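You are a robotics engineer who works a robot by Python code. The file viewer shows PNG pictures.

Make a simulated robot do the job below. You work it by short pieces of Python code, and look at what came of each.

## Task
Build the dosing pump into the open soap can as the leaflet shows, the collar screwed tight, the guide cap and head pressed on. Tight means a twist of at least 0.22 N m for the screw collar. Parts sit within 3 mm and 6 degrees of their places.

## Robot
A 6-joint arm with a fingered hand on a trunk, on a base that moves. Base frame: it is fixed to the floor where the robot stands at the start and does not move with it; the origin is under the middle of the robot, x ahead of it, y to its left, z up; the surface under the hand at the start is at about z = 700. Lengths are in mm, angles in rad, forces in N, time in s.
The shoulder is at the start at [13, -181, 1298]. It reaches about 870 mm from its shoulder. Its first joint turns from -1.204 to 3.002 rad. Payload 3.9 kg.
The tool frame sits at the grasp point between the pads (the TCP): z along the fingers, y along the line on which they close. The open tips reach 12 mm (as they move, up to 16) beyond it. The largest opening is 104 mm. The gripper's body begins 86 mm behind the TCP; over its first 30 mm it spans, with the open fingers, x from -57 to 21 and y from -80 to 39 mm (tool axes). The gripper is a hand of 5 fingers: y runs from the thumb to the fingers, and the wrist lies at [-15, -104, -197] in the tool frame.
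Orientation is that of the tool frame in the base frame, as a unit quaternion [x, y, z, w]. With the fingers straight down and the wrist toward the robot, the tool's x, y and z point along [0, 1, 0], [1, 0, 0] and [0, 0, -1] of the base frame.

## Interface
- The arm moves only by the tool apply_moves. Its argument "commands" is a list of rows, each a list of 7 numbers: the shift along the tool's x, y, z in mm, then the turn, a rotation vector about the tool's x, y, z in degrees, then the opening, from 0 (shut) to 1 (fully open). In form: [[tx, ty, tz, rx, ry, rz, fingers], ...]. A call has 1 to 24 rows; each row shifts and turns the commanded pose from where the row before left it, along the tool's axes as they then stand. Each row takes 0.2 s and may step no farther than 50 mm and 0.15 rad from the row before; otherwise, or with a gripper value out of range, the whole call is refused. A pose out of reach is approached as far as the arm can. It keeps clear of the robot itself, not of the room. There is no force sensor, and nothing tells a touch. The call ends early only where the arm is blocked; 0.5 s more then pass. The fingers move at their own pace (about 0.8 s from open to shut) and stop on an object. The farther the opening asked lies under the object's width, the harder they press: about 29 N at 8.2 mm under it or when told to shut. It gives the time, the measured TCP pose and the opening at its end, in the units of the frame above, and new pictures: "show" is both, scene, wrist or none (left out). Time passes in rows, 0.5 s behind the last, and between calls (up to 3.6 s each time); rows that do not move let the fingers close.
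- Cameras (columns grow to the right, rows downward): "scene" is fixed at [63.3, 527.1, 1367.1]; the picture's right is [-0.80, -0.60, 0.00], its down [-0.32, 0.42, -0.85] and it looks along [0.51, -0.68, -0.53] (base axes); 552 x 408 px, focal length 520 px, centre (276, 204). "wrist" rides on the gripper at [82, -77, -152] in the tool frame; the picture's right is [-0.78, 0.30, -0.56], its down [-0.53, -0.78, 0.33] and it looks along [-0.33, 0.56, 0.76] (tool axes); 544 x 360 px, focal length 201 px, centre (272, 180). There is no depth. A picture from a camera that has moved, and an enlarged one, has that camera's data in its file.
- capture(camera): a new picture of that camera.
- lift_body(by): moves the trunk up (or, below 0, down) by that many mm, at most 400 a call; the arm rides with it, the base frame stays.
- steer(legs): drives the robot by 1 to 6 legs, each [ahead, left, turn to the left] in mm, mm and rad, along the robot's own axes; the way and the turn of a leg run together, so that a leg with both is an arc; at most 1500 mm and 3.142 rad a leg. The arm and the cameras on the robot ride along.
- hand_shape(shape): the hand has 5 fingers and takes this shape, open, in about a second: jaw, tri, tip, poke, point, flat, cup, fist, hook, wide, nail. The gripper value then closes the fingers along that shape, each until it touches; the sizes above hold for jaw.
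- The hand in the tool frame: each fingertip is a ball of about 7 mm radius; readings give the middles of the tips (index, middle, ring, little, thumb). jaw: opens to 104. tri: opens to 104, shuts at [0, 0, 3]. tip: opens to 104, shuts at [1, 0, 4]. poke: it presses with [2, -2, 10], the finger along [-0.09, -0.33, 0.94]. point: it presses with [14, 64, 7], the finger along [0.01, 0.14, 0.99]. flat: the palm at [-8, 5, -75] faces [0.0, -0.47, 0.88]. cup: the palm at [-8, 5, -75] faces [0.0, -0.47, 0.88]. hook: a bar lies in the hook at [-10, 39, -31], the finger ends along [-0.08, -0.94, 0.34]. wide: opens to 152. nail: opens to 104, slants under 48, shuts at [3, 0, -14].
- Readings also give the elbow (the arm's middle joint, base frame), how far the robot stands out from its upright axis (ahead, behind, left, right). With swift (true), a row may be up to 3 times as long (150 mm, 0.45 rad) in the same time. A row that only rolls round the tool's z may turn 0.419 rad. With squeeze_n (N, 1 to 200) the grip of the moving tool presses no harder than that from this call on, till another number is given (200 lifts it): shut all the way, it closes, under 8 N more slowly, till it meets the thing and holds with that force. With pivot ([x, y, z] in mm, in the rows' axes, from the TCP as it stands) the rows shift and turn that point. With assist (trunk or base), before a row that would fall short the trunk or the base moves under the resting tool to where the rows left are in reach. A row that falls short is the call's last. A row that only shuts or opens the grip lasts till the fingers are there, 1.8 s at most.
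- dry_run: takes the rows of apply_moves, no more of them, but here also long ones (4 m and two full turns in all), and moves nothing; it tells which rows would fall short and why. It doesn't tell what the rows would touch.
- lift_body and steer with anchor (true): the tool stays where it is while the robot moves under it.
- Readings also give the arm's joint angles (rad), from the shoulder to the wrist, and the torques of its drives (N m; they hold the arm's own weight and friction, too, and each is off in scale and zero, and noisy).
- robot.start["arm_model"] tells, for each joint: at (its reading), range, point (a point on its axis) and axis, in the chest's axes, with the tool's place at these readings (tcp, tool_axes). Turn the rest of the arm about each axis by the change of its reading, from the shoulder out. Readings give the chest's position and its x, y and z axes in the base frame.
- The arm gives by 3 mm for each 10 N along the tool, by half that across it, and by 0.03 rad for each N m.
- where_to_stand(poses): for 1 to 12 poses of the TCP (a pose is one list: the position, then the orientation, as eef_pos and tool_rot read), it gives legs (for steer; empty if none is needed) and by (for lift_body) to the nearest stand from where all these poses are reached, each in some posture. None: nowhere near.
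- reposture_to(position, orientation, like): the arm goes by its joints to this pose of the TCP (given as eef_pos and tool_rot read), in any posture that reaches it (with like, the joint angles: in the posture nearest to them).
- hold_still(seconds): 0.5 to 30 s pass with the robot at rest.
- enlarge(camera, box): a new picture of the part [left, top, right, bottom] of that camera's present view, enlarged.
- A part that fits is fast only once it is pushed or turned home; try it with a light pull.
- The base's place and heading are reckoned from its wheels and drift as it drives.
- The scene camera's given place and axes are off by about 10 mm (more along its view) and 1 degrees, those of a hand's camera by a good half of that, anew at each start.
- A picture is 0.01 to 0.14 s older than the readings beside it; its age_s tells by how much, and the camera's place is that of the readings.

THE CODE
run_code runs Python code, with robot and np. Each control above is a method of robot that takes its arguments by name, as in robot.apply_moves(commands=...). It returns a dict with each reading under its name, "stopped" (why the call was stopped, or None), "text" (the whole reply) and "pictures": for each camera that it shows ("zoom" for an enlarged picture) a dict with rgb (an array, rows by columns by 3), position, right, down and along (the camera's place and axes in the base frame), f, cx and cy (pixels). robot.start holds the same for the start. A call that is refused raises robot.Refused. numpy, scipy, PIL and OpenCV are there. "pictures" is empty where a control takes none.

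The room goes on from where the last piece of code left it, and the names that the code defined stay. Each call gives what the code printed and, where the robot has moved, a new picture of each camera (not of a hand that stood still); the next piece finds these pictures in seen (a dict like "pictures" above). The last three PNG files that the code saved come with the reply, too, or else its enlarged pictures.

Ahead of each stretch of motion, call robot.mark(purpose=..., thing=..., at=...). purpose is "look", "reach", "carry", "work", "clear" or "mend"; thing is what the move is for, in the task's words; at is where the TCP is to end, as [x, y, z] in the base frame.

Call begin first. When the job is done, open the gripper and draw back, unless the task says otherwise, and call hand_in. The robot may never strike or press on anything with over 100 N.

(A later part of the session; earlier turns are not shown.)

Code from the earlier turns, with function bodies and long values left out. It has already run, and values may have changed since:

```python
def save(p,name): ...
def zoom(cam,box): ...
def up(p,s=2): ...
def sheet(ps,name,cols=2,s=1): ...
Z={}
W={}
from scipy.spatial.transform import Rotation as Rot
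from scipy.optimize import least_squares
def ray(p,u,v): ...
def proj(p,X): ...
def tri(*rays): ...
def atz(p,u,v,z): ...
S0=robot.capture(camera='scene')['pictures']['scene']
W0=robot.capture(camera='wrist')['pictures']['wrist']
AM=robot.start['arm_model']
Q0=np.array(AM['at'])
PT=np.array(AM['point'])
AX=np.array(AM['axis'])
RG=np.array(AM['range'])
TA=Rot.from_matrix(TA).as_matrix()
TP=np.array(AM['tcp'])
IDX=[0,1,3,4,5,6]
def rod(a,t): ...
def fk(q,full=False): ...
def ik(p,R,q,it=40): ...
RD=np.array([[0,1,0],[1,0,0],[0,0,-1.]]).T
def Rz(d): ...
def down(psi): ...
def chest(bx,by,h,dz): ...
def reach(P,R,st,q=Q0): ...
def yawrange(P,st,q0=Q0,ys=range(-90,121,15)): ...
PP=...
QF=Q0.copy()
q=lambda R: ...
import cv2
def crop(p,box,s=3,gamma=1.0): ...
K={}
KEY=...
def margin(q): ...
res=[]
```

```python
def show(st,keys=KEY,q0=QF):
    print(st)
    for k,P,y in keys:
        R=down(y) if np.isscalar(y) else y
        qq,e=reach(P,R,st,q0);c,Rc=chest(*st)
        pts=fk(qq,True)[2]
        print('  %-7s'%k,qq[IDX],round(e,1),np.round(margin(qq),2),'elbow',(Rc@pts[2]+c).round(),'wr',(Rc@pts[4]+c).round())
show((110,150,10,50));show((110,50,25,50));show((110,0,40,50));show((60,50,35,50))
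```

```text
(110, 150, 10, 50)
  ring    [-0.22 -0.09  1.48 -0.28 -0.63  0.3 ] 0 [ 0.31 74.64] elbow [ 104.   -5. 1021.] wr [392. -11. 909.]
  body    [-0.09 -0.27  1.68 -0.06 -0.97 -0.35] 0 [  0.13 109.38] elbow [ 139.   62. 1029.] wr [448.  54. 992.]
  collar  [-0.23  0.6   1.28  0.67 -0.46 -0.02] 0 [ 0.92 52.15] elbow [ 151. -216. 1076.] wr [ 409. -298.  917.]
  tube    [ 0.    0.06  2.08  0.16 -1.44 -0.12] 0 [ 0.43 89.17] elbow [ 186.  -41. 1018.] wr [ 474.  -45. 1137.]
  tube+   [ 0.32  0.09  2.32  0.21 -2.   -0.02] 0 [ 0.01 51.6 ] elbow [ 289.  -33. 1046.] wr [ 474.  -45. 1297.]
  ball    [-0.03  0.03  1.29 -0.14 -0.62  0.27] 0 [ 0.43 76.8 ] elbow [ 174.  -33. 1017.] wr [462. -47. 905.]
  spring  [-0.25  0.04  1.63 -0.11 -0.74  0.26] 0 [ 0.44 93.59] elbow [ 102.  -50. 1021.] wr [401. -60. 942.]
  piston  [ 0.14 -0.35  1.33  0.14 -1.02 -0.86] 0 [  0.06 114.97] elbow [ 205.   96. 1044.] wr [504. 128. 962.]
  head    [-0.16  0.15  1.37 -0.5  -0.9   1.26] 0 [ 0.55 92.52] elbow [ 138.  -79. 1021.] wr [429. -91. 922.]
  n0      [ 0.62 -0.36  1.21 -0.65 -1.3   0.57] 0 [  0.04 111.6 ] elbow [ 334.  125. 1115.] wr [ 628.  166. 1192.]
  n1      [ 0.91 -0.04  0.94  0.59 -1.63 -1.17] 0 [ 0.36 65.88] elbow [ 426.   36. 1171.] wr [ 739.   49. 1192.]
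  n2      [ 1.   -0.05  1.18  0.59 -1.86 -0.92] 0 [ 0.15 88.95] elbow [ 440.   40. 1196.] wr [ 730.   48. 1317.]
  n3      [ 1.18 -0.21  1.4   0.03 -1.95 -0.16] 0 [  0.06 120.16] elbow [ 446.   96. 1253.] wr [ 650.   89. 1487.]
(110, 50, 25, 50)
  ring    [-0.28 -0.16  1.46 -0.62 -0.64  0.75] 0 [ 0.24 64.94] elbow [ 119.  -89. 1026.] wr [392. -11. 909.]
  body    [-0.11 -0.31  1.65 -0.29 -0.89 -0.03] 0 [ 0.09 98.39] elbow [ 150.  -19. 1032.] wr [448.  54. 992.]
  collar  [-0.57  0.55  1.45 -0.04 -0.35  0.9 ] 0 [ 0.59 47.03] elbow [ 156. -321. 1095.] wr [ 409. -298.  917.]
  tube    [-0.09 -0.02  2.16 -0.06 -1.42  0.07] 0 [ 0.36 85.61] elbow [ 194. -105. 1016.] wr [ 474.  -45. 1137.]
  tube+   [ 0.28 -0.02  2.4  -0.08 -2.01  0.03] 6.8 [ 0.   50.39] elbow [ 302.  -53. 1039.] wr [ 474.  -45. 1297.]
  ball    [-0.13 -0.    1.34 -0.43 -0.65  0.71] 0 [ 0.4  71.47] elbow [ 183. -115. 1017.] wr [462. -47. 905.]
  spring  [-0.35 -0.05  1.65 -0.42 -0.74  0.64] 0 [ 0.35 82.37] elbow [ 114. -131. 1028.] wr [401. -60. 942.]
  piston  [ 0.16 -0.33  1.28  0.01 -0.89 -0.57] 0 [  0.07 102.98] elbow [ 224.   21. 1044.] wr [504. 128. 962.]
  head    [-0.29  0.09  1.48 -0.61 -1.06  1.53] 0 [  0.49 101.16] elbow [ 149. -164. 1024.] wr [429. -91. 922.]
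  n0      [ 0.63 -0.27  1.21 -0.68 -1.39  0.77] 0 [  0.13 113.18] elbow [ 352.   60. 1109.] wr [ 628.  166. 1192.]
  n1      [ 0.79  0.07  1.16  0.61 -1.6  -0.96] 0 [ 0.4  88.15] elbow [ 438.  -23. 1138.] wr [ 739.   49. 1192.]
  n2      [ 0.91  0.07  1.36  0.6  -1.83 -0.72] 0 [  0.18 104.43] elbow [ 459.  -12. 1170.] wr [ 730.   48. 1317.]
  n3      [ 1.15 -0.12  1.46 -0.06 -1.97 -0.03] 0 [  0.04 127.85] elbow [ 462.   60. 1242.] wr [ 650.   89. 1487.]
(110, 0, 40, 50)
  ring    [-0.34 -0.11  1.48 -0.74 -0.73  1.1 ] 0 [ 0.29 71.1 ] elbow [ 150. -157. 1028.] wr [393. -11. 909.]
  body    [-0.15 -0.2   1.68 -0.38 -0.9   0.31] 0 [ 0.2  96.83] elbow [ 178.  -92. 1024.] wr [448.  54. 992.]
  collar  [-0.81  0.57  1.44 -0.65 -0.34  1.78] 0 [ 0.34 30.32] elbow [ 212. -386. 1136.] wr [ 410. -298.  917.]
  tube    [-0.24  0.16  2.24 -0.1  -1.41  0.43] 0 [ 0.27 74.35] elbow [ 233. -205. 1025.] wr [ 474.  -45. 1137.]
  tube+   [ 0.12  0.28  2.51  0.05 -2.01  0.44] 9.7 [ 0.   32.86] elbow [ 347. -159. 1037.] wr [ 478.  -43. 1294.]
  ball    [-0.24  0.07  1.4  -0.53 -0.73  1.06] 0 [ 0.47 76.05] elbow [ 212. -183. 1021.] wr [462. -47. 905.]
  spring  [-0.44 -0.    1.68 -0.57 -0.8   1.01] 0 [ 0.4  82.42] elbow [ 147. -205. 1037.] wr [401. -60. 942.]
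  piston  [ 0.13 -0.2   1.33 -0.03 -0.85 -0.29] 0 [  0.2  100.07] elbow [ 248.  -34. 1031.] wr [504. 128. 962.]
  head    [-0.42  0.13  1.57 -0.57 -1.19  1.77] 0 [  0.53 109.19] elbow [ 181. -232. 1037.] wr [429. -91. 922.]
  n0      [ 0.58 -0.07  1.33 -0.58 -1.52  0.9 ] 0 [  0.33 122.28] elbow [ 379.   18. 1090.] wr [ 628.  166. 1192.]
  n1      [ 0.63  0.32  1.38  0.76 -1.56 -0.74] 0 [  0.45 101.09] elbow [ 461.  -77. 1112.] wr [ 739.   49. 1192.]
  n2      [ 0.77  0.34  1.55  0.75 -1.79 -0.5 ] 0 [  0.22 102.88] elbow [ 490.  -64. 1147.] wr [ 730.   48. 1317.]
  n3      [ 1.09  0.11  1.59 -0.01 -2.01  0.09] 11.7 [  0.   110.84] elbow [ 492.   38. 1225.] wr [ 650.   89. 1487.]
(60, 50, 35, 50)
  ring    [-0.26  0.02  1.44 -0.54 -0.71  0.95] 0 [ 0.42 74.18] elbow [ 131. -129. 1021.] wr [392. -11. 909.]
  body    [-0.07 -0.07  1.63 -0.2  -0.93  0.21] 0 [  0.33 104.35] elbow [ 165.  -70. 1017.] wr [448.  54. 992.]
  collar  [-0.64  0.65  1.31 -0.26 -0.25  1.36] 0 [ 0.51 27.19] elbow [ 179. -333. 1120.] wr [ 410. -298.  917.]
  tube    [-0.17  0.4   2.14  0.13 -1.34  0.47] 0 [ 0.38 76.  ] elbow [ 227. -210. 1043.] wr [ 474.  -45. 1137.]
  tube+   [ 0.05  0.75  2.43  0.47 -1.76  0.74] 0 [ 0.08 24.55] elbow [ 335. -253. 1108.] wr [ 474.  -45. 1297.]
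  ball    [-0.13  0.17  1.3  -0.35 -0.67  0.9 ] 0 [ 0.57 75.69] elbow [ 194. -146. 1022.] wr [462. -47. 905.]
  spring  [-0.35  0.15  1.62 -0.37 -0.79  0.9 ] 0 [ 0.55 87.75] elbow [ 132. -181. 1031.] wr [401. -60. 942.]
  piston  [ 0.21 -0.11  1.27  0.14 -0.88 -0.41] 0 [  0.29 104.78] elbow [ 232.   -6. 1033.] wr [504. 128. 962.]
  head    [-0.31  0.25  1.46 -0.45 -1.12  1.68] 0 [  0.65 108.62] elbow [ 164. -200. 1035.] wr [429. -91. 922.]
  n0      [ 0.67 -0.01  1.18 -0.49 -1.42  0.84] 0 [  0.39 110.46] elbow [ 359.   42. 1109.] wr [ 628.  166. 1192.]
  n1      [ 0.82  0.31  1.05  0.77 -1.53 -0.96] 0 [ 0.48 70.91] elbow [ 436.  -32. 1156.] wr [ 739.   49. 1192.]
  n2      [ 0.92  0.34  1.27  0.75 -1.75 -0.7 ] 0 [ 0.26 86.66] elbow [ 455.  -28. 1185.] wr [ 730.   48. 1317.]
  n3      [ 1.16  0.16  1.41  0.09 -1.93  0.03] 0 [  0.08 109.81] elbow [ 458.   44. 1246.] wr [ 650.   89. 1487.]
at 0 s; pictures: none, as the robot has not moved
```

```python
for st in [(60,50,35,50),(40,80,30,50),(50,100,28,50),(30,120,25,50),(70,90,30,50)]:
    print(st)
    for P in [(567,5,1000),(580,0,1100),(590,-10,1200),(600,-10,1290),(660,60,1290),(733,154,1290),(733,154,1200),(733,154,995),(552,222,765),(514,-283,720),(497,4,712)]:
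        print('  ',str(P).ljust(20),yawrange(P,st,QF))
show((40,80,30,50));show((50,100,28,50))
```

```text
(60, 50, 35, 50)
   (567, 5, 1000)       ...############
   (580, 0, 1100)       ......##....###
   (590, -10, 1200)     .......#....###
   (600, -10, 1290)     ........#####..
   (660, 60, 1290)      ...............
   (733, 154, 1290)     .#.#########...
   (733, 154, 1200)     ..############.
   (733, 154, 995)      ..############.
   (552, 222, 765)      ..#############
   (514, -283, 720)     ##############.
   (497, 4, 712)        ###############
(40, 80, 30, 50)
   (567, 5, 1000)       ..#############
   (580, 0, 1100)       .....##########
   (590, -10, 1200)     ........######.
   (600, -10, 1290)     .........###...
   (660, 60, 1290)      ...............
   (733, 154, 1290)     ..###########..
   (733, 154, 1200)     ..###########..
   (733, 154, 995)      ..###########..
   (552, 222, 765)      ...###########.
   (514, -283, 720)     ##########.....
   (497, 4, 712)        ###############
(50, 100, 28, 50)
   (567, 5, 1000)       ..#############
   (580, 0, 1100)       .....##########
   (590, -10, 1200)     .......##.####.
   (600, -10, 1290)     .........###...
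   (660, 60, 1290)      ...............
   (733, 154, 1290)     ..###########..
   (733, 154, 1200)     .#############.
   (733, 154, 995)      ..###########..
   (552, 222, 765)      ..#############
   (514, -283, 720)     #########.#....
   (497, 4, 712)        ###############
(30, 120, 25, 50)
   (567, 5, 1000)       ..#############
   (580, 0, 1100)       ....##########.
   (590, -10, 1200)     .......######..
   (600, -10, 1290)     .........##....
   (660, 60, 1290)      ...............
   (733, 154, 1290)     ..##########...
   (733, 154, 1200)     ..###########..
   (733, 154, 995)      ..##########...
   (552, 222, 765)      ..############.
   (514, -283, 720)     ##########.....
   (497, 4, 712)        ###############
(70, 90, 30, 50)
   (567, 5, 1000)       ..#############
   (580, 0, 1100)       ......##....###
   (590, -10, 1200)     .......#....##.
   (600, -10, 1290)     ........#####..
   (660, 60, 1290)      ...............
   (733, 154, 1290)     ...########....
   (733, 154, 1200)     ..###########.#
   (733, 154, 995)      .#############.
   (552, 222, 765)      ..#############
   (514, -283, 720)     ##########.....
   (497, 4, 712)        ###############
(40, 80, 30, 50)
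  ring    [-0.19  0.05  1.4  -0.44 -0.68  0.81] 0 [ 0.45 74.59] elbow [ 119. -101. 1018.] wr [392. -11. 909.]
  body    [-0.01 -0.05  1.58 -0.11 -0.93  0.11] 0 [  0.35 106.67] elbow [ 155.  -45. 1018.] wr [448.  54. 992.]
  collar  [-0.48  0.66  1.26  0.18 -0.28  0.83] 0 [ 0.67 38.33] elbow [ 159. -294. 1103.] wr [ 409. -298.  917.]
  tube    [-0.08  0.4   2.05  0.2  -1.33  0.35] 0 [ 0.46 84.13] elbow [ 209. -180. 1042.] wr [ 474.  -45. 1137.]
  tube+   [ 0.16  0.65  2.33  0.48 -1.76  0.56] 0 [ 0.19 37.53] elbow [ 302. -211. 1095.] wr [ 474.  -45. 1297.]
  ball    [-0.04  0.18  1.21 -0.26 -0.64  0.75] 0 [ 0.58 74.13] elbow [ 184. -115. 1022.] wr [462. -47. 905.]
  spring  [-0.27  0.18  1.57 -0.26 -0.77  0.76] 0 [ 0.58 89.49] elbow [ 119. -152. 1027.] wr [401. -60. 942.]
  piston  [ 0.27 -0.11  1.2   0.2  -0.89 -0.52] 0 [  0.29 105.33] elbow [ 223.   17. 1039.] wr [504. 128. 962.]
  head    [-0.21  0.27  1.37 -0.42 -1.06  1.58] 0 [  0.67 105.68] elbow [ 152. -168. 1031.] wr [429. -91. 922.]
  n0      [ 0.74 -0.03  1.06 -0.48 -1.35  0.8 ] 0 [  0.37 100.32] elbow [ 347.   61. 1125.] wr [ 628.  166. 1192.]
  n1      [ 0.99  0.25  0.75  0.73 -1.47 -1.12] 0 [ 0.53 42.38] elbow [ 428.   -1. 1199.] wr [ 739.   49. 1192.]
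  n2      [ 1.05  0.27  1.05  0.71 -1.71 -0.84] 0 [ 0.3  69.85] elbow [ 436.   -3. 1215.] wr [ 730.   48. 1317.]
  n3      [ 1.22  0.12  1.28  0.11 -1.85 -0.04] 0 [  0.15 103.32] elbow [ 436.   52. 1263.] wr [ 650.   89. 1487.]
(50, 100, 28, 50)
  ring    [-0.22  0.05  1.42 -0.4  -0.67  0.77] 0 [ 0.46 74.26] elbow [ 116.  -91. 1020.] wr [392. -11. 909.]
  body    [-0.04 -0.05  1.62 -0.08 -0.93  0.06] 0 [  0.35 107.76] elbow [ 151.  -34. 1017.] wr [448.  54. 992.]
  collar  [-0.47  0.67  1.26  0.28 -0.27  0.71] 0 [ 0.68 36.73] elbow [ 161. -280. 1105.] wr [ 409. -298.  917.]
  tube    [-0.11  0.42  2.08  0.23 -1.31  0.34] 0 [ 0.44 80.97] elbow [ 206. -176. 1046.] wr [ 474.  -45. 1137.]
  tube+   [ 0.11  0.73  2.36  0.54 -1.71  0.6 ] 0 [ 0.16 32.82] elbow [ 299. -223. 1107.] wr [ 474.  -45. 1297.]
  ball    [-0.06  0.19  1.24 -0.23 -0.63  0.7 ] 0 [ 0.59 74.35] elbow [ 182. -105. 1022.] wr [462. -47. 905.]
  spring  [-0.3   0.19  1.59 -0.23 -0.75  0.73] 0 [ 0.59 89.22] elbow [ 116. -142. 1030.] wr [401. -60. 942.]
  piston  [ 0.23 -0.11  1.26  0.22 -0.92 -0.56] 0 [  0.29 107.86] elbow [ 218.   27. 1035.] wr [504. 128. 962.]
  head    [-0.23  0.28  1.38 -0.41 -1.03  1.56] 0 [  0.69 104.32] elbow [ 149. -158. 1033.] wr [429. -91. 922.]
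  n0      [ 0.7  -0.05  1.13 -0.48 -1.36  0.76] 0 [  0.35 106.96] elbow [ 346.   71. 1116.] wr [ 628.  166. 1192.]
  n1      [ 0.94  0.25  0.85  0.74 -1.52 -1.11] 0 [ 0.49 52.12] elbow [ 427.    4. 1185.] wr [ 739.   49. 1192.]
  n2      [ 1.01  0.27  1.12  0.73 -1.75 -0.83] 0 [ 0.26 75.68] elbow [ 439.    3. 1206.] wr [ 730.   48. 1317.]
  n3      [ 1.2   0.12  1.34  0.13 -1.89 -0.05] 0 [  0.12 107.48] elbow [ 442.   60. 1257.] wr [ 650.   89. 1487.]
at 0 s; pictures: none, as the robot has not moved
```

```python
st0=(2.3,0.1,0.17,50)
for P in [(400,-200,1060),(420,-200,1040),(420,-220,1020)]:
    qq,e=reach(P,down(0),st0,QF);print(P,qq,e,margin(qq))
qT,e=reach((420,-210,1040),down(0),st0,QF)
c,Rc=chest(*st0)
for t in np.linspace(0,1,11):
    qq=Q0+(qT-Q0)*t;pp,RR,pts,axs=fk(qq,True)
    print(round(t,1),(Rc@pp+c).round(),'wrist',(Rc@pts[4]+c).round(),'cam',(Rc@(pp+RR@[82,-77,-152])+c).round(),'elbow',(Rc@pts[2]+c).round())
```

```text
(400, -200, 1060) [ 0.18 -0.19  0.    2.34 -0.17 -1.87 -0.13] 0 (np.float64(0.134690716064501), np.float64(61.10677878736416))
(420, -200, 1040) [ 0.18 -0.16  0.    2.26 -0.15 -1.78 -0.1 ] 0 (np.float64(0.22683176884835454), np.float64(69.97417430159545))
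(420, -220, 1020) [ 0.12 -0.04  0.    2.24 -0.04 -1.71 -0.02] 0 (np.float64(0.2693172798081567), np.float64(70.56023168928446))
0.0 [ 412. -161. 1097.] wrist [ 306. -175. 1294.] cam [ 333.  -78. 1248.] elbow [ 140. -302. 1066.]
0.1 [ 432.  -65. 1160.] wrist [ 293. -173. 1298.] cam [ 318.  -66. 1311.] elbow [ 137. -288. 1059.]
0.2 [ 418.   -3. 1262.] wrist [ 282. -176. 1303.] cam [ 296.  -93. 1375.] elbow [ 134. -273. 1053.]
0.3 [ 388.   -4. 1379.] wrist [ 275. -182. 1306.] cam [ 284. -158. 1413.] elbow [ 131. -257. 1047.]
0.4 [ 367.  -74. 1471.] wrist [ 271. -192. 1306.] cam [ 292. -236. 1406.] elbow [ 127. -242. 1042.]
0.5 [ 371. -187. 1503.] wrist [ 271. -203. 1304.] cam [ 317. -290. 1354.] elbow [ 123. -226. 1038.]
0.6 [ 402. -297. 1461.] wrist [ 275. -214. 1297.] cam [ 344. -300. 1282.] elbow [ 118. -210. 1035.]
0.7 [ 443. -360. 1360.] wrist [ 282. -223. 1286.] cam [ 359. -266. 1219.] elbow [ 114. -195. 1032.]
0.8 [ 470. -358. 1231.] wrist [ 292. -229. 1272.] cam [ 359. -212. 1186.] elbow [ 109. -179. 1030.]
0.9 [ 464. -297. 1116.] wrist [ 303. -230. 1255.] cam [ 350. -162. 1182.] elbow [ 104. -163. 1029.]
1.0 [ 420. -210. 1040.] wrist [ 315. -225. 1237.] cam [ 343. -128. 1192.] elbow [  99. -147. 1029.]
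at 0 s; pictures: none, as the robot has not moved
```

```python
def brief(r):
    print({k:r.get(k) for k in ['stopped','time_s','eef_pos','tool_rot','finger_gap','shape']})
    print(' tips',r.get('fingertips'));print(' q',r.get('joint angles'),'tau',r.get('joint torques'))
robot.mark(purpose='reach',thing='gasket',at=[420,-210,1040])
r=robot.lift_body(by=50);print(r['text'])
try:
    r=robot.reposture_to(position=[420,-210,1040],orientation=q(down(0)),like=[float(x) for x in qT]);print(r['text'])
except robot.Refused as e: print('refused',e)
```

```text
time_s: 1.3
eef_pos: [408.8, -163.7, 1089.0]
tool_rot: [0.707, 0.707, 0.0, -0.002]
finger_gap: 103.4
shape: jaw
fingertips: [[5.4, 58.3, 3.3], [-11.2, 58.6, 4.0], [-27.7, 58.7, 0.3], [-43.1, 56.7, -19.3], [0.6, -60.0, 2.2]]
joint angles: [0.316, 0.372, 0.0, 2.297, -2.766, 1.922, -2.882]
joint torques: [14.5, 1.94, -0.24, 3.98, 0.21, -0.94, 0.03]
elbow: [132.7, -301.9, 1065.0]
trunk travel left (down, up): [-450.0, 7.0]
robot x, y, heading: [2.3, 0.1, 0.003]
stands out: [485.0, 284.0, 284.0, 370.0]
chest position: [-30.0, -3.4, 1346.3]
chest axes: [[1.0, 0.0, -0.0007], [0.0, 1.0, 0.0025], [0.0007, -0.0025, 1.0]]
time_s: 8.7
eef_pos: [420.4, -210.3, 1040.4]
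tool_rot: [0.708, 0.706, 0.0, 0.001]
finger_gap: 103.8
shape: jaw
fingertips: [[5.4, 58.3, 3.3], [-11.2, 58.6, 4.0], [-27.7, 58.7, 0.3], [-43.1, 56.7, -19.3], [0.6, -60.0, 2.2]]
joint angles: [0.188, -0.126, 0.0, 2.253, -0.12, -1.789, -0.08]
joint torques: [14.19, -0.88, -0.43, 5.7, -0.38, 0.92, -0.02]
elbow: [100.6, -139.7, 1030.4]
trunk travel left (down, up): [-450.0, 7.0]
robot x, y, heading: [2.3, 0.1, 0.003]
stands out: [496.0, 284.0, 284.0, 284.0]
chest position: [-30.1, -2.1, 1345.6]
chest axes: [[1.0, 0.0, -0.0008], [0.0, 1.0, 0.0018], [0.0008, -0.0018, 1.0]]
at 9 s; pictures: scene, wrist
```

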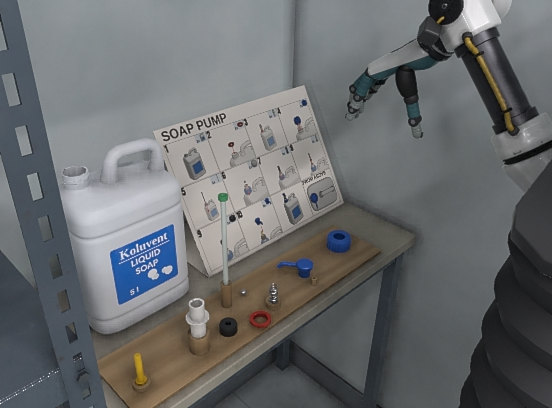

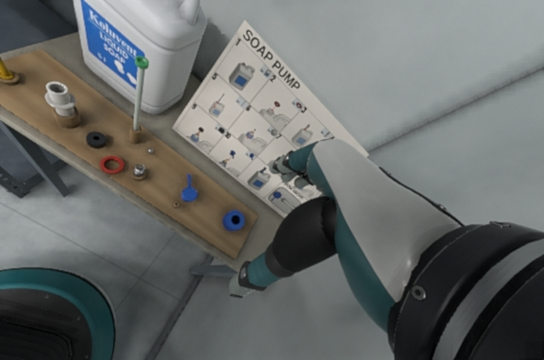

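```python
V={}
def grab(name,boxes=(),sboxes=()):
    r=robot.capture(camera='wrist')
    V[name]={'w':r['pictures']['wrist'],'wz':[zoom('wrist',list(b)) for b in boxes],'sz':[zoom('scene',list(b)) for b in sboxes]}
    return V[name]
grab('pre',[(60,100,196,190),(160,150,296,240),(60,0,196,90)],[(330,70,440,151)])
robot.mark(purpose='reach',thing='gasket',at=[514,110,1040])
r=robot.hand_shape(shape='tri');brief(r)
r=robot.steer(legs=[[64,78,0.503]]);print(r['text']);LAST=r
```

```text
{'stopped': None, 'time_s': 9.6, 'eef_pos': [420.4, -210.4, 1040.3], 'tool_rot': [0.708, 0.706, 0.0, 0.001], 'finger_gap': 101.9, 'shape': 'tri'}
 tips [[8.6, 58.2, 2.5], [-9.4, 58.6, 4.3], [-25.5, -8.1, -49.7], [-36.8, -9.1, -56.0], [0.1, -59.3, 2.3]]
 q [0.188, -0.126, 0.0, 2.253, -0.12, -1.789, -0.08] tau [13.53, -1.3, 0.13, 5.65, -0.39, 1.08, 0.06]
time_s: 11.6
eef_pos: [512.1, 104.7, 1040.0]
tool_rot: [0.513, 0.859, 0.001, 0.0]
finger_gap: 101.9
shape: tri
fingertips: [[8.6, 58.2, 2.5], [-9.4, 58.6, 4.3], [-24.8, -7.6, -55.2], [-36.4, -8.0, -61.8], [0.1, -59.3, 2.3]]
joint angles: [0.188, -0.122, 0.0, 2.253, -0.117, -1.789, -0.079]
joint torques: [14.43, -1.19, -0.11, 5.37, -0.37, 1.05, 0.01]
elbow: [198.6, 13.6, 1030.5]
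trunk travel left (down, up): [-450.0, 8.0]
robot x, y, heading: [41.0, 88.3, 0.494]
stands out: [495.0, 325.0, 284.0, 285.0]
chest position: [16.3, 73.1, 1345.6]
chest axes: [[0.8786, 0.4775, -0.0001], [-0.4775, 0.8786, 0.0027], [0.0013, -0.0024, 1.0]]
at 12 s; pictures: scene, wrist, 040_zoom.png, 041_zoom.png, 042_zoom.png
```

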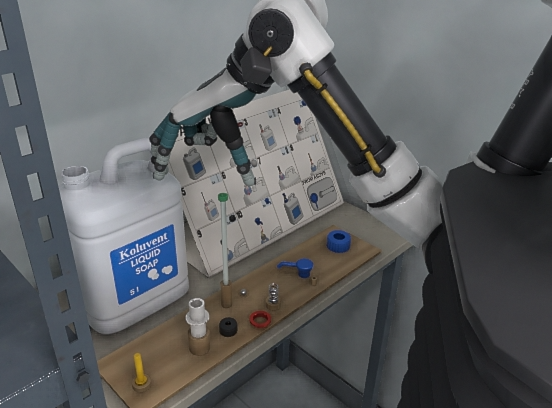

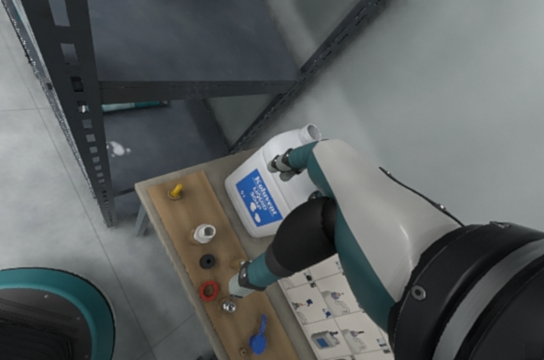

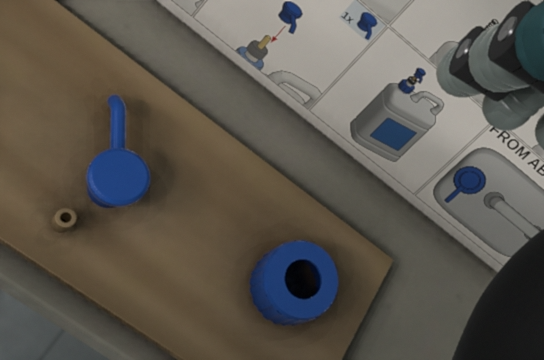

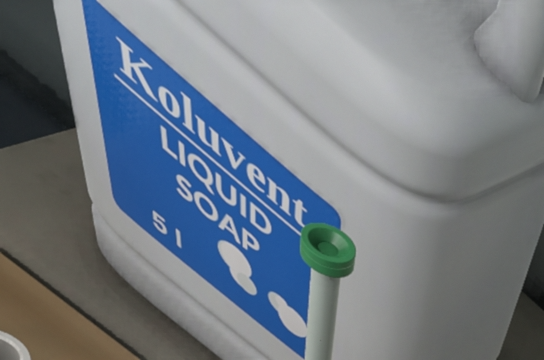

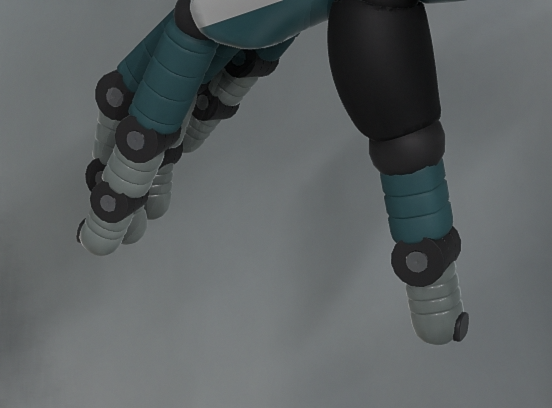

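```python
def camR(p): return Rot.from_matrix(np.array([p['right'],p['down'],p['along']]).T).as_matrix()
# nominal mount from the pictures so far
print(robot.start['text'][:0])
def toolpose(r): return np.array(r['eef_pos'],float),Rot.from_quat(r['tool_rot']).as_matrix()
r=robot.capture(camera='wrist');print(r.keys(),r['text'])
W1=r['pictures']['wrist']
for rr,pp in [(robot.start,robot.start['pictures']['wrist']),(LAST,W1)]:
    t,R=toolpose(rr);print(R.T@(pp['position']-t));print((R.T@camR(pp)).T.round(4).tolist())
def zat(cam,base,X,k=6):
    u,v=proj(base,X);Wd,H=(552,408) if cam=='scene' else (544,360)
    w,h=Wd/k,H/k
    l=int(round(min(max(u-w/2,0),Wd-w)));t=int(round(min(max(v-h/2,0),H-h)))
    return zoom(cam,[l,t,int(l+w),int(t+h)])
F0={'piston':(552,222,768),'body':(536,112,802),'guide':(527,54,719),'ring':(497,4,711),'head':(514,-154,728),'neck':(733,154,992)}
V['a']={k:zat('wrist',W1,X) for k,X in F0.items()}
sheet(list(V['a'].values()),'a.png')
V['a']['label']=zat('wrist',W1,(660,105,815),4)
V['a']['stips']=zoom('scene',[140,110,270,206])
V['a']['sthumb']=zoom('scene',[200,140,292,208]);V['a']['sindex']=zoom('scene',[125,125,217,193])
V['a']['wthumb']=zoom('wrist',[205,250,295,310]);V['a']['windex']=zoom('wrist',[245,135,335,195])
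sheet([V['a'][k] for k in ['label','stips','sthumb','sindex','wthumb','windex']],'b.png')
```

```text

dict_keys(['stopped', 'text', 'taken', 'pictures']) taken
[  82.02  -76.82 -152.98]
[[-0.7751, 0.2989, -0.5567], [-0.5364, -0.777, 0.3296], [-0.334, 0.554, 0.7626]]
[  83.52  -76.49 -151.55]
[[-0.7745, 0.2959, -0.5591], [-0.5357, -0.7769, 0.331], [-0.3364, 0.5558, 0.7602]]
at 12 s; pictures: a.png, b.png
```

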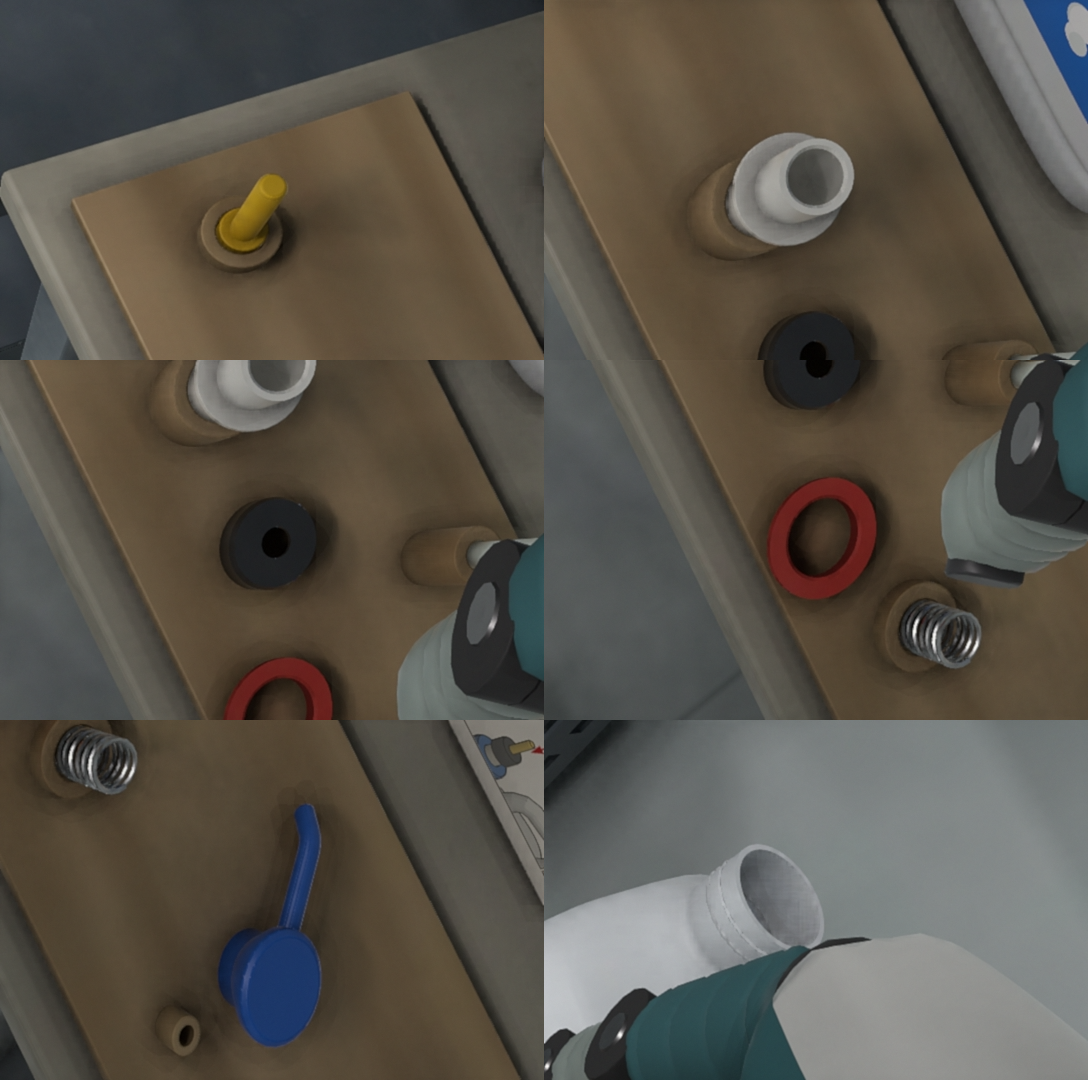

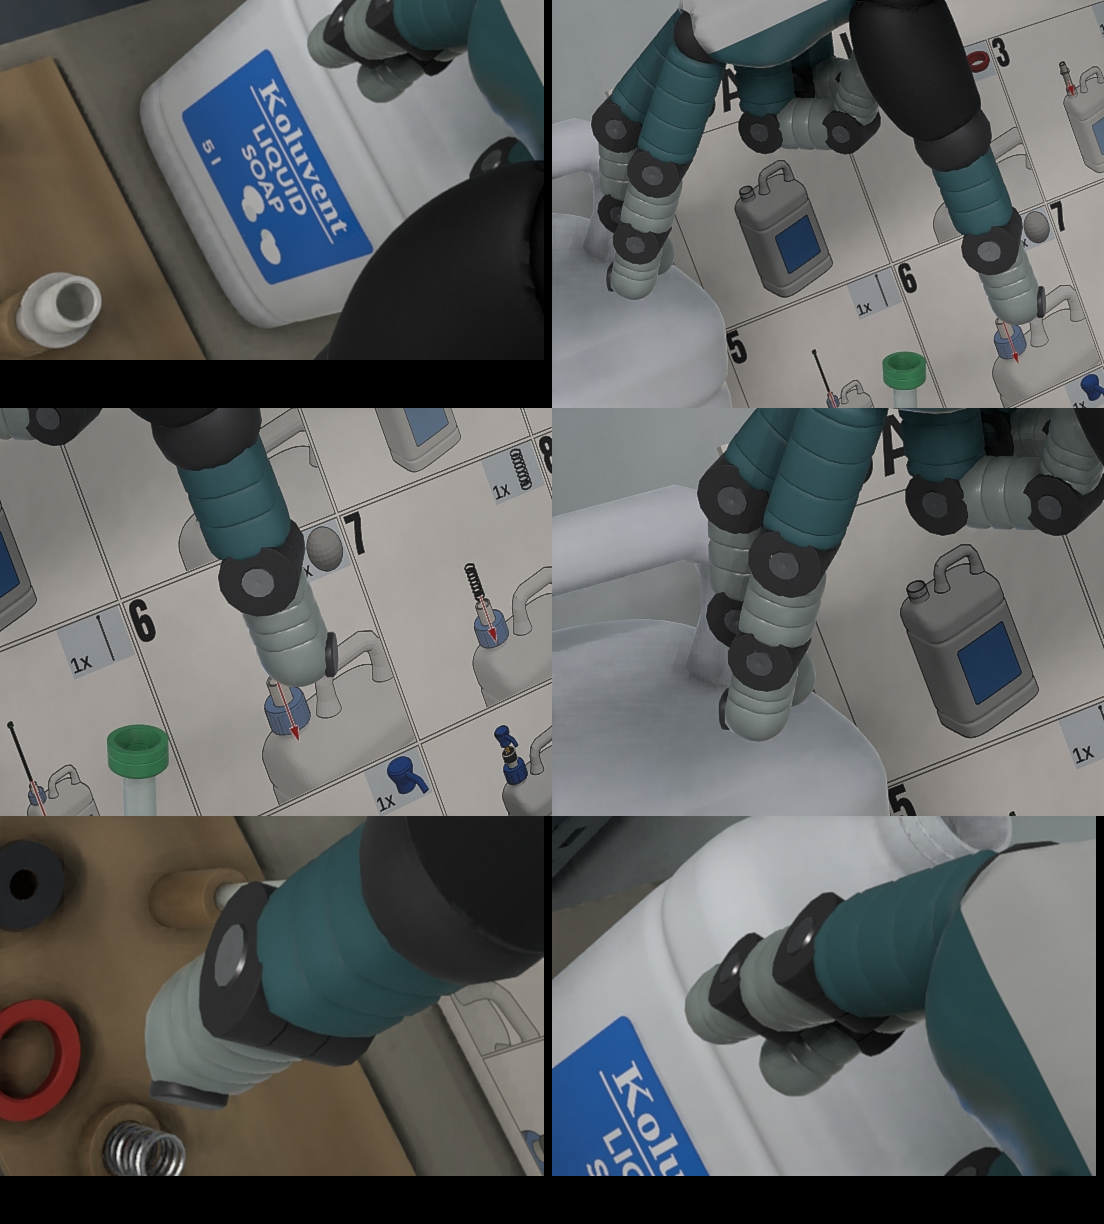

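```python
from scipy.ndimage import map_coordinates,gaussian_filter
r=robot.hold_still(seconds=0.5);brief(r);LAST=r
W1b=robot.capture(camera='wrist')['pictures']['wrist']
print(W1['position'],W1b['position'],V['a']['ring']['position'],V['a']['windex']['position'])
t,R=toolpose(r);print(R.T@(W1b['position']-t),(R.T@camR(W1b)).T.round(4).tolist())
def basis(n):
    n=np.asarray(n,float);n=n/np.linalg.norm(n)
    a=np.cross([0,1,0],n) if abs(n[1])<.9 else np.cross([1,0,0],n)
    a/=np.linalg.norm(a);return a,np.cross(n,a),n
def circ(X,r,n=(0,0,1),th=None):
    if th is None: th=np.linspace(0,2*np.pi,72,endpoint=False)
    a,b,_=basis(n);return np.asarray(X)+r*(np.outer(np.cos(th),a)+np.outer(np.sin(th),b))
def edges(p,uv,nrm,w,sig=1.0,pol=0):
    img=gaussian_filter(np.asarray(p['rgb'],float),(sig,sig,0))
    s=np.arange(-w,w+.01,.25)
    P=uv[:,None,:]+s[None,:,None]*nrm[:,None,:]
    I=np.stack([map_coordinates(img[...,c],[P[...,1]-.5,P[...,0]-.5],order=1,mode='nearest') for c in range(3)],-1)
    G=np.gradient(I,axis=1)*4
    g=np.linalg.norm(G,axis=2)
    if pol: g=g*(np.sign(G.sum(2))==pol)
    k=np.argmax(g*np.exp(-(s/(1.5*w))**2),1)
    H,Wd=img.shape[:2]
    E=P[np.arange(len(uv)),k]
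    ok=(k>0)&(k<len(s)-1)&(E[:,0]>1)&(E[:,0]<Wd-1)&(E[:,1]>1)&(E[:,1]<H-1)
    return E,g[np.arange(len(uv)),k]*ok
def fitc(p,X,r,n=(0,0,1),w=5,fixr=False,sel=None,pol=0,its=3):
    X=np.array(X,float);a,b,n=basis(n)
    for it in range(its):
        th=np.linspace(0,2*np.pi,90,endpoint=False)
        uv=proj(p,circ(X,r,n,th));tg=proj(p,circ(X,r,n,th+.01))-uv
        nr=np.stack([tg[:,1],-tg[:,0]],1);nr/=np.linalg.norm(nr,axis=1)[:,None]
        nr*=np.sign(((uv-proj(p,X))*nr).sum(1))[:,None]
        E,g=edges(p,uv,nr,w if it==0 else max(2,w/2),pol=pol)
        ok=g>max(1.0,0.2*np.percentile(g,70))
        if sel is not None: ok&=sel(uv-proj(p,X))
        f=lambda x:((proj(p,circ(X+x[0]*a+x[1]*b,r+(0 if fixr else x[2]),n,th))-E)*nr).sum(1)[ok]
        s=least_squares(f,np.zeros(3),loss='cauchy',f_scale=.6)
        X=X+s.x[0]*a+s.x[1]*b;r=r+(0 if fixr else s.x[2])
    return X,r,float(np.median(np.abs(s.fun))),int(ok.sum())
def draw(p,curves,pts=(),s=1,col=(0,255,0)):
    a=np.asarray(p['rgb']).astype(np.uint8)
    a=cv2.resize(a,None,fx=s,fy=s,interpolation=cv2.INTER_CUBIC)
    for c in curves:
        for u,v in proj(p,c)*s:
            if 0<=u<a.shape[1] and 0<=v<a.shape[0]: a[int(v),int(u)]=col
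    for X in pts:
        u,v=proj(p,X)*s;cv2.drawMarker(a,(int(u),int(v)),(255,0,255),cv2.MARKER_CROSS,9,1)
    o=dict(p);o['rgb']=a;return o
A=V['a'];PW=V['pre']['wz']
OB=[ # view,pic,feature,u,v,z,r
('s',Z['piston'],'piston',254,123,768,3.9),('s',Z['body'],'body',219,66,802,12),('s',Z['ring'],'guide',109,307,719,5.3),('s',Z['ring'],'ring',302,277.5,711,19.2),
('s',Z['head'],'head',239,248,728,16),('s',Z['head'],'stand',295,336,712,3),('s',Z['head'],'collar',446,86,725,12.7),('s',Z['neck'],'neck',268,188,992,16.8),
('0',W['a'],'piston',113,73,768,3.9),('0',W['a'],'body',351,209,802,12),('0',W['b'],'guide',133,89,719,5.3),('0',W['b'],'ring',190,188,711,19.2),
('0',W['c'],'head',194,137,728,16),('0',W['c'],'stand',146,178,712,3),('0',W['c'],'collar',363,235,725,12.7),
('p',PW[1],'head',119,176,728,16),('p',PW[1],'stand',65,216,712,3),('p',PW[1],'collar',302,278,725,12.7),
('a',A['piston'],'piston',274,186,768,3.9),('a',A['body'],'body',275,178,802,12),('a',A['guide'],'guide',275,182,719,5.3),('a',A['ring'],'ring',279,178,711,19.2),
('a',A['head'],'head',280,267,728,16),('a',A['head'],'stand',186,315,712,3),('a',A['neck'],'neck',238,179,992,16.8)]
OBS=[];tiles=[]
for vw,p,k,u,v,z,r0 in OB:
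    X,r1,e,nn=fitc(p,atz(p,u,v,z),r0,w=3.5)
    uv=proj(p,X);OBS.append((vw,p,k,uv[0],uv[1],1.0))
    print(vw,k,uv-[u,v],round(r1,2),round(e,2),nn)
    l=int(min(max(u-90,0),p['rgb'].shape[1]-180));t=int(min(max(v-70,0),p['rgb'].shape[0]-140))
    tiles.append(draw(crop(p,(l,t,l+180,t+140),1.4),[circ(X,r1)],[X]))
sheet(tiles,'a.png',5)
```

```text
{'stopped': None, 'time_s': 12.1, 'eef_pos': [511.4, 107.1, 1039.6], 'tool_rot': [0.513, 0.859, 0.001, 0.001], 'finger_gap': 101.9, 'shape': 'tri'}
 tips [[8.6, 58.2, 2.5], [-9.4, 58.6, 4.3], [-24.8, -7.6, -55.2], [-36.4, -8.0, -61.8], [0.1, -59.3, 2.3]]
 q [0.188, -0.124, 0.0, 2.253, -0.119, -1.789, -0.08] tau [12.99, -0.31, -0.06, 5.46, -0.34, 0.98, 0.06]
[ 405.   141.7 1191.5] [ 405.8  142.3 1191.5] [ 405.   141.7 1191.5] [ 405.   141.7 1191.5]
[  80.96  -75.86 -152.16] [[-0.7743, 0.2969, -0.5588], [-0.5364, -0.7764, 0.3308], [-0.3357, 0.5559, 0.7605]]
s piston [-0.4  -0.98] 4.34 0.18 90
s body [-0.2   1.62] 12.09 0.29 71
s guide [-0.05  1.68] 5.33 0.2 90
s ring [ 0.25 -0.35] 19.13 0.27 88
s head [-0.25  2.41] 16.85 0.31 90
s stand [0.07 0.58] 2.89 0.04 90
s collar [-0.26  0.49] 12.52 0.24 90
s neck [ 1.03 -1.14] 17.8 0.26 86
0 piston [0.42 0.65] 4.35 0.23 86
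0 body [1.19 2.14] 11.89 0.06 80
0 guide [0.64 0.45] 5.08 0.02 90
0 ring [1.26 0.33] 19.01 0.05 90
0 head [0.73 1.7 ] 16.71 0.2 89
0 stand [0.09 0.36] 2.74 0.02 90
0 collar [0.73 0.87] 12.24 0.05 90
p head [0.48 0.45] 16.85 0.18 89
p stand [0.69 1.46] 2.76 0.08 90
p collar [1.15 1.17] 12.26 0.06 90
a piston [-2.22  0.14] 4.27 0.21 88
a body [-1.85 -1.61] 11.91 0.1 66
a guide [0.49 0.73] 5.06 0.05 90
a ring [ 1.31 -0.52] 19.03 0.11 90
a head [1.18 0.16] 16.71 0.22 90
a stand [0.52 0.81] 2.9 0.05 90
a neck [1.23 0.01] 16.85 0.3 86
at 12 s; pictures: scene, wrist, a.png
```

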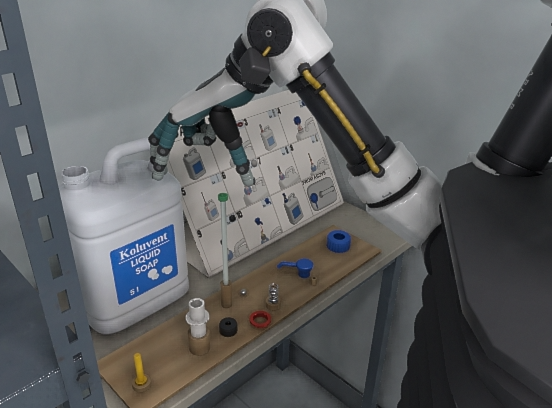

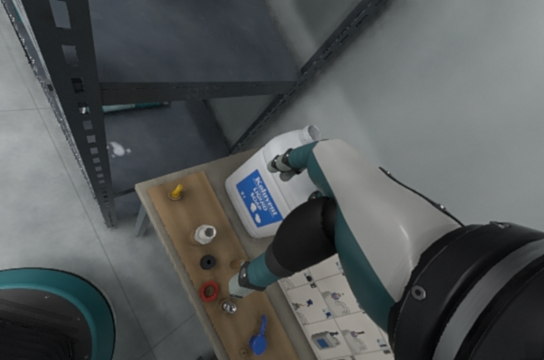

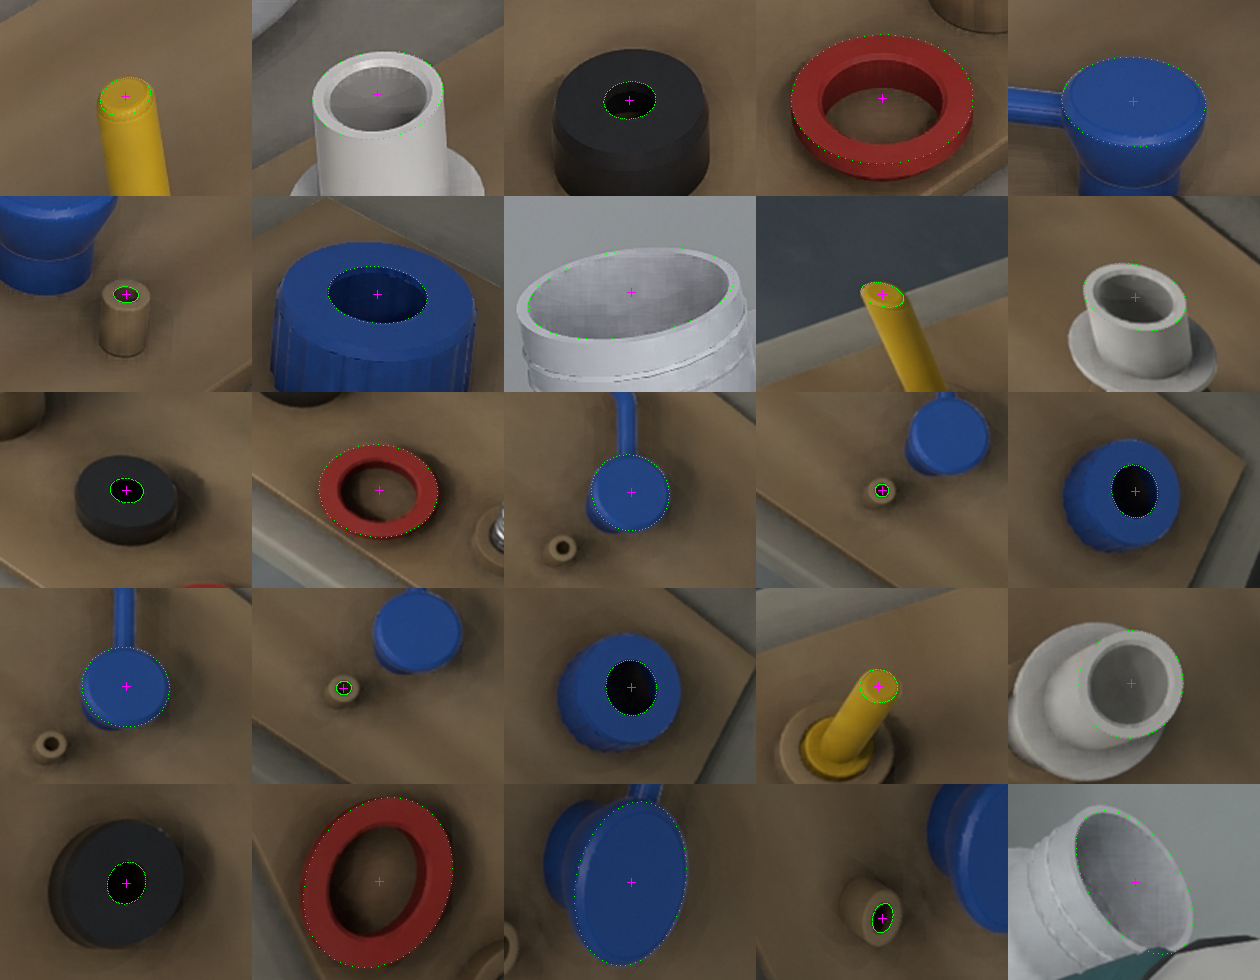

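```python
def fits(p,u,v,dist,r,ang,half=75,w=4,fixr=False):
    o,d=ray(p,u,v);X=o+d*dist
    a=np.array([np.cos(np.radians(ang)),np.sin(np.radians(ang))])
    X,r1,e,n=fitc(p,X,r,n=d,w=w,fixr=fixr,sel=lambda D:(D@a)/np.linalg.norm(D,axis=1)>np.cos(np.radians(half)))
    return X,r1,e,n,d
tA,RA=toolpose(LAST);tipsA=np.array(LAST['fingertips'])
tiles=[]
TO=[('sa',A['sthumb'],4,292,243,110),('sa',A['sindex'],0,205,303,80),('wa',A['wthumb'],4,194,232,200),('wa',A['windex'],0,164,194,160),('wa',A['windex'],1,241,248,110)]
TIPOBS=[]
for vw,p,i,u,v,ang in TO:
    Xp=tA+RA@tipsA[i];dist=np.linalg.norm(Xp-p['position'])
    X,r1,e,n,d=fits(p,u,v,dist,7.3,ang,w=7)
    print(vw,i,proj(p,X),'pred',proj(p,Xp),r1,e,n)
    TIPOBS.append((vw,p,i,*proj(p,X)))
    l=int(u-90);t=int(v-70)
    tiles.append(draw(crop(p,(l,t,l+180,t+140),2),[circ(X,r1,d)],[X,Xp]))
sheet(tiles,'a.png',3)
```

```text
sa 4 [297.03 239.91] pred [253.85 235.32] 8.506296120930392 0.2639466931234559 36
sa 0 [205.32 301.97] pred [174.86 303.32] 6.915354604552516 0.22456692937628192 37
wa 4 [205.56 230.31] pred [260.85 210.66] 8.20301055002356 1.0859873322254563 27
wa 0 [169.24 192.21] pred [218.6  185.98] 6.531773368994783 0.2003358638068215 37
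wa 1 [243.82 243.55] pred [287.   242.12] 6.866545483338348 0.1694769929979866 38
at 12 s; pictures: a.png
```

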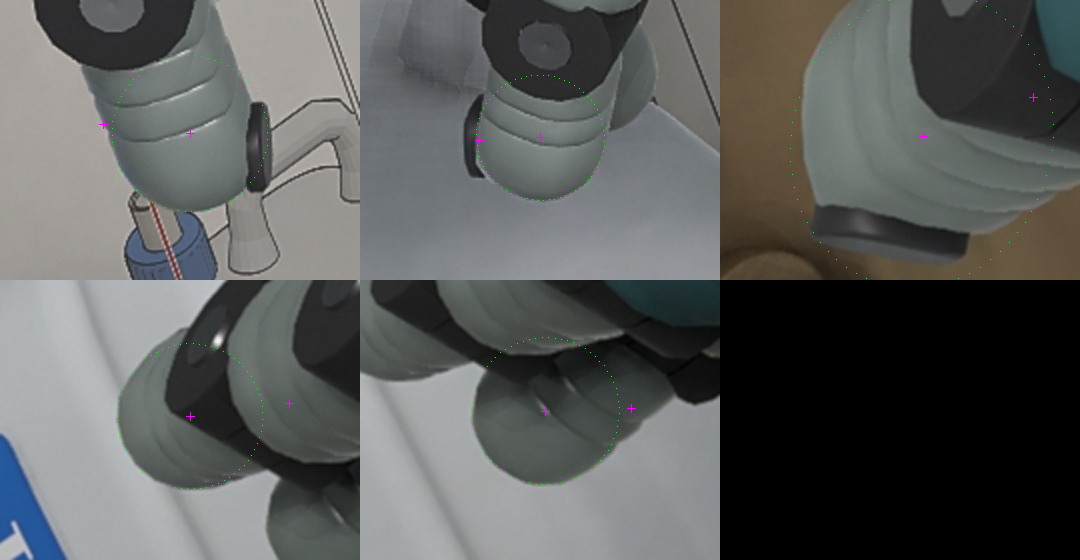

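```python
MT=np.array([81.8,-76.6,-152.2]);MR=Rot.from_matrix(np.array([[-0.7746,0.2972,-0.5582],[-0.5362,-0.7768,0.3305],[-0.3354,0.5552,0.7611]]).T).as_matrix()
SP=np.array(S0['position'],float);SR=camR(S0)
def tool_from_cam(p):
    R=camR(p)@MR.T;return np.array(p['position'])-R@MT,R
def avgpose(*ps):
    return np.mean([p[0] for p in ps],0),Rot.from_matrix([p[1] for p in ps]).mean().as_matrix()
VIEW={'0':avgpose(tool_from_cam(W0),toolpose(robot.start))+(True,),
      'p':tool_from_cam(PW[1])+(True,),
      'a':tool_from_cam(W1)+(False,)}
# obs: (cam,view,pic,feature,u,v,sigma_px)  feature: world name | ('tool',name) | ('fix',xyz in tool)
BO=[]
for vw,p,k,u,v,s in OBS:
    sg={'piston':1.5,'head':1.5,'body':1.0}.get(k,.7)
    BO.append(('s',None,p,k,u,v,sg) if vw=='s' else ('w',vw,p,k,u,v,sg))
for vw,p,i,u,v in TIPOBS:
    BO.append((vw[0],'a',p,('fix',tuple(tipsA[i])),u,v,5 if (vw=='wa' and i==4) else 2))
for nm,(ps,us,vs),(pw,uw,vw_) in [('dT',(A['sthumb'],256,174),(A['wthumb'],231,139)),('d1',(A['sindex'],234,158),(A['windex'],251,117)),('d2',(A['sindex'],206,253),(A['windex'],180,158))]:
    BO+= [('s','a',ps,('tool',nm),us,vs,2),('w','a',pw,('tool',nm),uw,vw_,2.5)]
BO+=[('s',None,Z['tubetop'],'tube',257,92,2),('w','0',W['d'],'tube',315,263,2),('w','p',PW[2],'tube',328,243,2),
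     ('s',None,Z['ring'],'ball',201,122,1),('w','0',W['b'],'ball',327.5,133.5,1),
     ('s',None,Z['ring'],'spring',381,83,2),('w','0',W['b'],'spring',297,198,2),('w','a',A['ring'],'spring',417,279,2),
     ('s',None,Z['head'],'corner',410,19,2),('w','0',W['c'],'corner',443,216,2),('w','p',PW[1],'corner',393,262,2),
     ('s',None,Z['piston'],'cornerL',11,159,3),('w','0',W['a'],'cornerL',269,53,2),('w','a',A['piston'],'cornerL',410,92,2)]
BO=[b for b in BO if not (b[3]=='cornerL' and b[0]=='s')]
FT={k:np.array(v,float) for k,v in dict(F0,collar=(514,-283,725),stand=(484,-144,712),tube=(567,5,939),ball=(567,-32,708),spring=(506,-45,748),corner=(568,-348,703),cornerL=(638,240,703)).items()}
FT.update({('tool','dT'):np.array([8.,-60,-15]),('tool','d1'):np.array([15.,55,-30]),('tool','d2'):np.array([15.,58,-10])})
CAL={'s':np.zeros(6),'w':np.zeros(6),'b':np.zeros(3)};DV={}
def rv(x): return Rot.from_rotvec(x).as_matrix()
def scene_pose(c): return SP+c[:3],rv(c[3:])@SR
def view_pose(vw,dv,b):
    t,R,pre=VIEW[vw];t=t+dv[:3];R=rv(dv[3:])@R
    if pre: Rb=rv([0,0,b[2]]);t=Rb@t+[b[0],b[1],0];R=Rb@R
    return t,R
def wrist_pose(t,R,c): return t+R@(MT+c[:3]),R@rv(c[3:])@MR
def bundle(verbose=True):
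    fk_=[k for k in FT if any(b[3]==k for b in BO)];vk=list(VIEW)
    x0=np.r_[CAL['s'],CAL['w'],CAL['b'],np.concatenate([DV.get(v,np.zeros(6)) for v in vk]),np.concatenate([FT[k] for k in fk_])]
    def un(x):
        n=15+6*len(vk)
        return x[:6],x[6:12],x[12:15],{v:x[15+6*i:21+6*i] for i,v in enumerate(vk)},{k:x[n+3*i:n+3+3*i] for i,k in enumerate(fk_)}
    def f(x,raw=False):
        cs,cw,b,dv,ft=un(x);out=[]
        TPs={v:view_pose(v,dv[v],b) for v in vk};WP={v:wrist_pose(*TPs[v],cw) for v in vk};sp=scene_pose(cs)
        for cam,vw,p,k,u,v,sg in BO:
            if isinstance(k,tuple):
                t,R=TPs[vw];X=t+R@(np.array(k[1]) if k[0]=='fix' else ft[k])
            else: X=ft[k]
            o,Rc=sp if cam=='s' else WP[vw]
            d=Rc.T@(X-o);e=np.array([p['cx']+p['f']*d[0]/d[2]-u,p['cy']+p['f']*d[1]/d[2]-v])
            out.append(e if raw else e/sg)
        if raw: return out
        out+=[cs/[8,8,8,.014,.014,.014],cw/[5,5,5,.009,.009,.009],b/[5,5,.01]]+[dv[v]/[.7,.7,.7,.002,.002,.002] for v in vk]
        return np.concatenate(out)
    s=least_squares(f,x0,loss='soft_l1',f_scale=2.5,x_scale='jac')
    cs,cw,b,dv,ft=un(s.x);CAL.update(s=cs,w=cw,b=b);DV.update(dv);FT.update(ft)
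    sd=un(np.sqrt(np.diag(np.linalg.pinv(s.jac.T@s.jac))))
    if verbose:
        print('cost',s.cost,len(s.fun)-len(s.x))
        print('scene',cs[:3],np.degrees(cs[3:]),'+-',sd[0][:3]);print('wrist',cw[:3],np.degrees(cw[3:]),'+-',sd[1][:3]);print('base',b[:2],np.degrees(b[2]))
        for v in vk: print(' view',v,dv[v][:3],np.degrees(dv[v][3:]))
        for k in fk_: print(' ',k,ft[k],'+-',sd[4][k])
        for bo,e in zip(BO,f(s.x,True)):
            if np.linalg.norm(e)>2.5*bo[6]: print('  resid',bo[0],bo[1],bo[3],e)
bundle()
```

```text
cost 17.878418540802812 50
scene [ 14.15  -5.44 -13.69] [-0.97  0.15  0.58] +- [3.31 3.45 3.96]
wrist [-6.16  2.12 -3.32] [-0.64  0.13  0.61] +- [1.   1.03 1.02]
base [-2.7  2.7] 0.04570386540929082
 view 0 [0.51 0.37 0.16] [ 0.1  -0.04 -0.  ]
 view p [-0.57 -0.32 -0.23] [-0.08  0.07  0.01]
 view a [-0.04 -0.01  0.16] [-0.   -0.03  0.01]
  piston [559.38 218.25 772.04] +- [1.74 1.46 2.13]
  body [545.29 109.23 803.69] +- [1.59 1.28 1.96]
  guide [535.8   50.89 722.89] +- [2.05 1.52 2.57]
  ring [506.32   0.51 715.04] +- [2.18 1.6  2.76]
  head [ 523.52 -157.79  730.83] +- [2.74 2.16 3.64]
  neck [740.51 154.19 988.5 ] +- [1.75 1.3  1.56]
  collar [ 523.36 -284.99  727.34] +- [3.47 3.   4.71]
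  stand [ 492.6  -145.9   718.37] +- [2.66 2.04 3.5 ]
  tube [580.53   3.27 936.92] +- [1.55 1.41 1.67]
  ball [576.98 -35.93 711.48] +- [2.46 1.74 3.13]
  spring [515.36 -47.43 751.76] +- [2.24 1.74 2.95]
  corner [ 578.52 -352.04  698.78] +- [4.47 4.29 6.09]
  cornerL [654.48 240.67 706.86] +- [3.05 2.25 4.08]
  ('tool', 'dT') [ 10.35 -52.63 -18.22] +- [0.84 0.48 0.89]
  ('tool', 'd1') [ 17.74  44.85 -36.98] +- [0.72 0.76 0.76]
  ('tool', 'd2') [ 15.15  53.7  -12.05] +- [0.78 0.77 0.86]
at 12 s; pictures: none, as the robot has not moved
```

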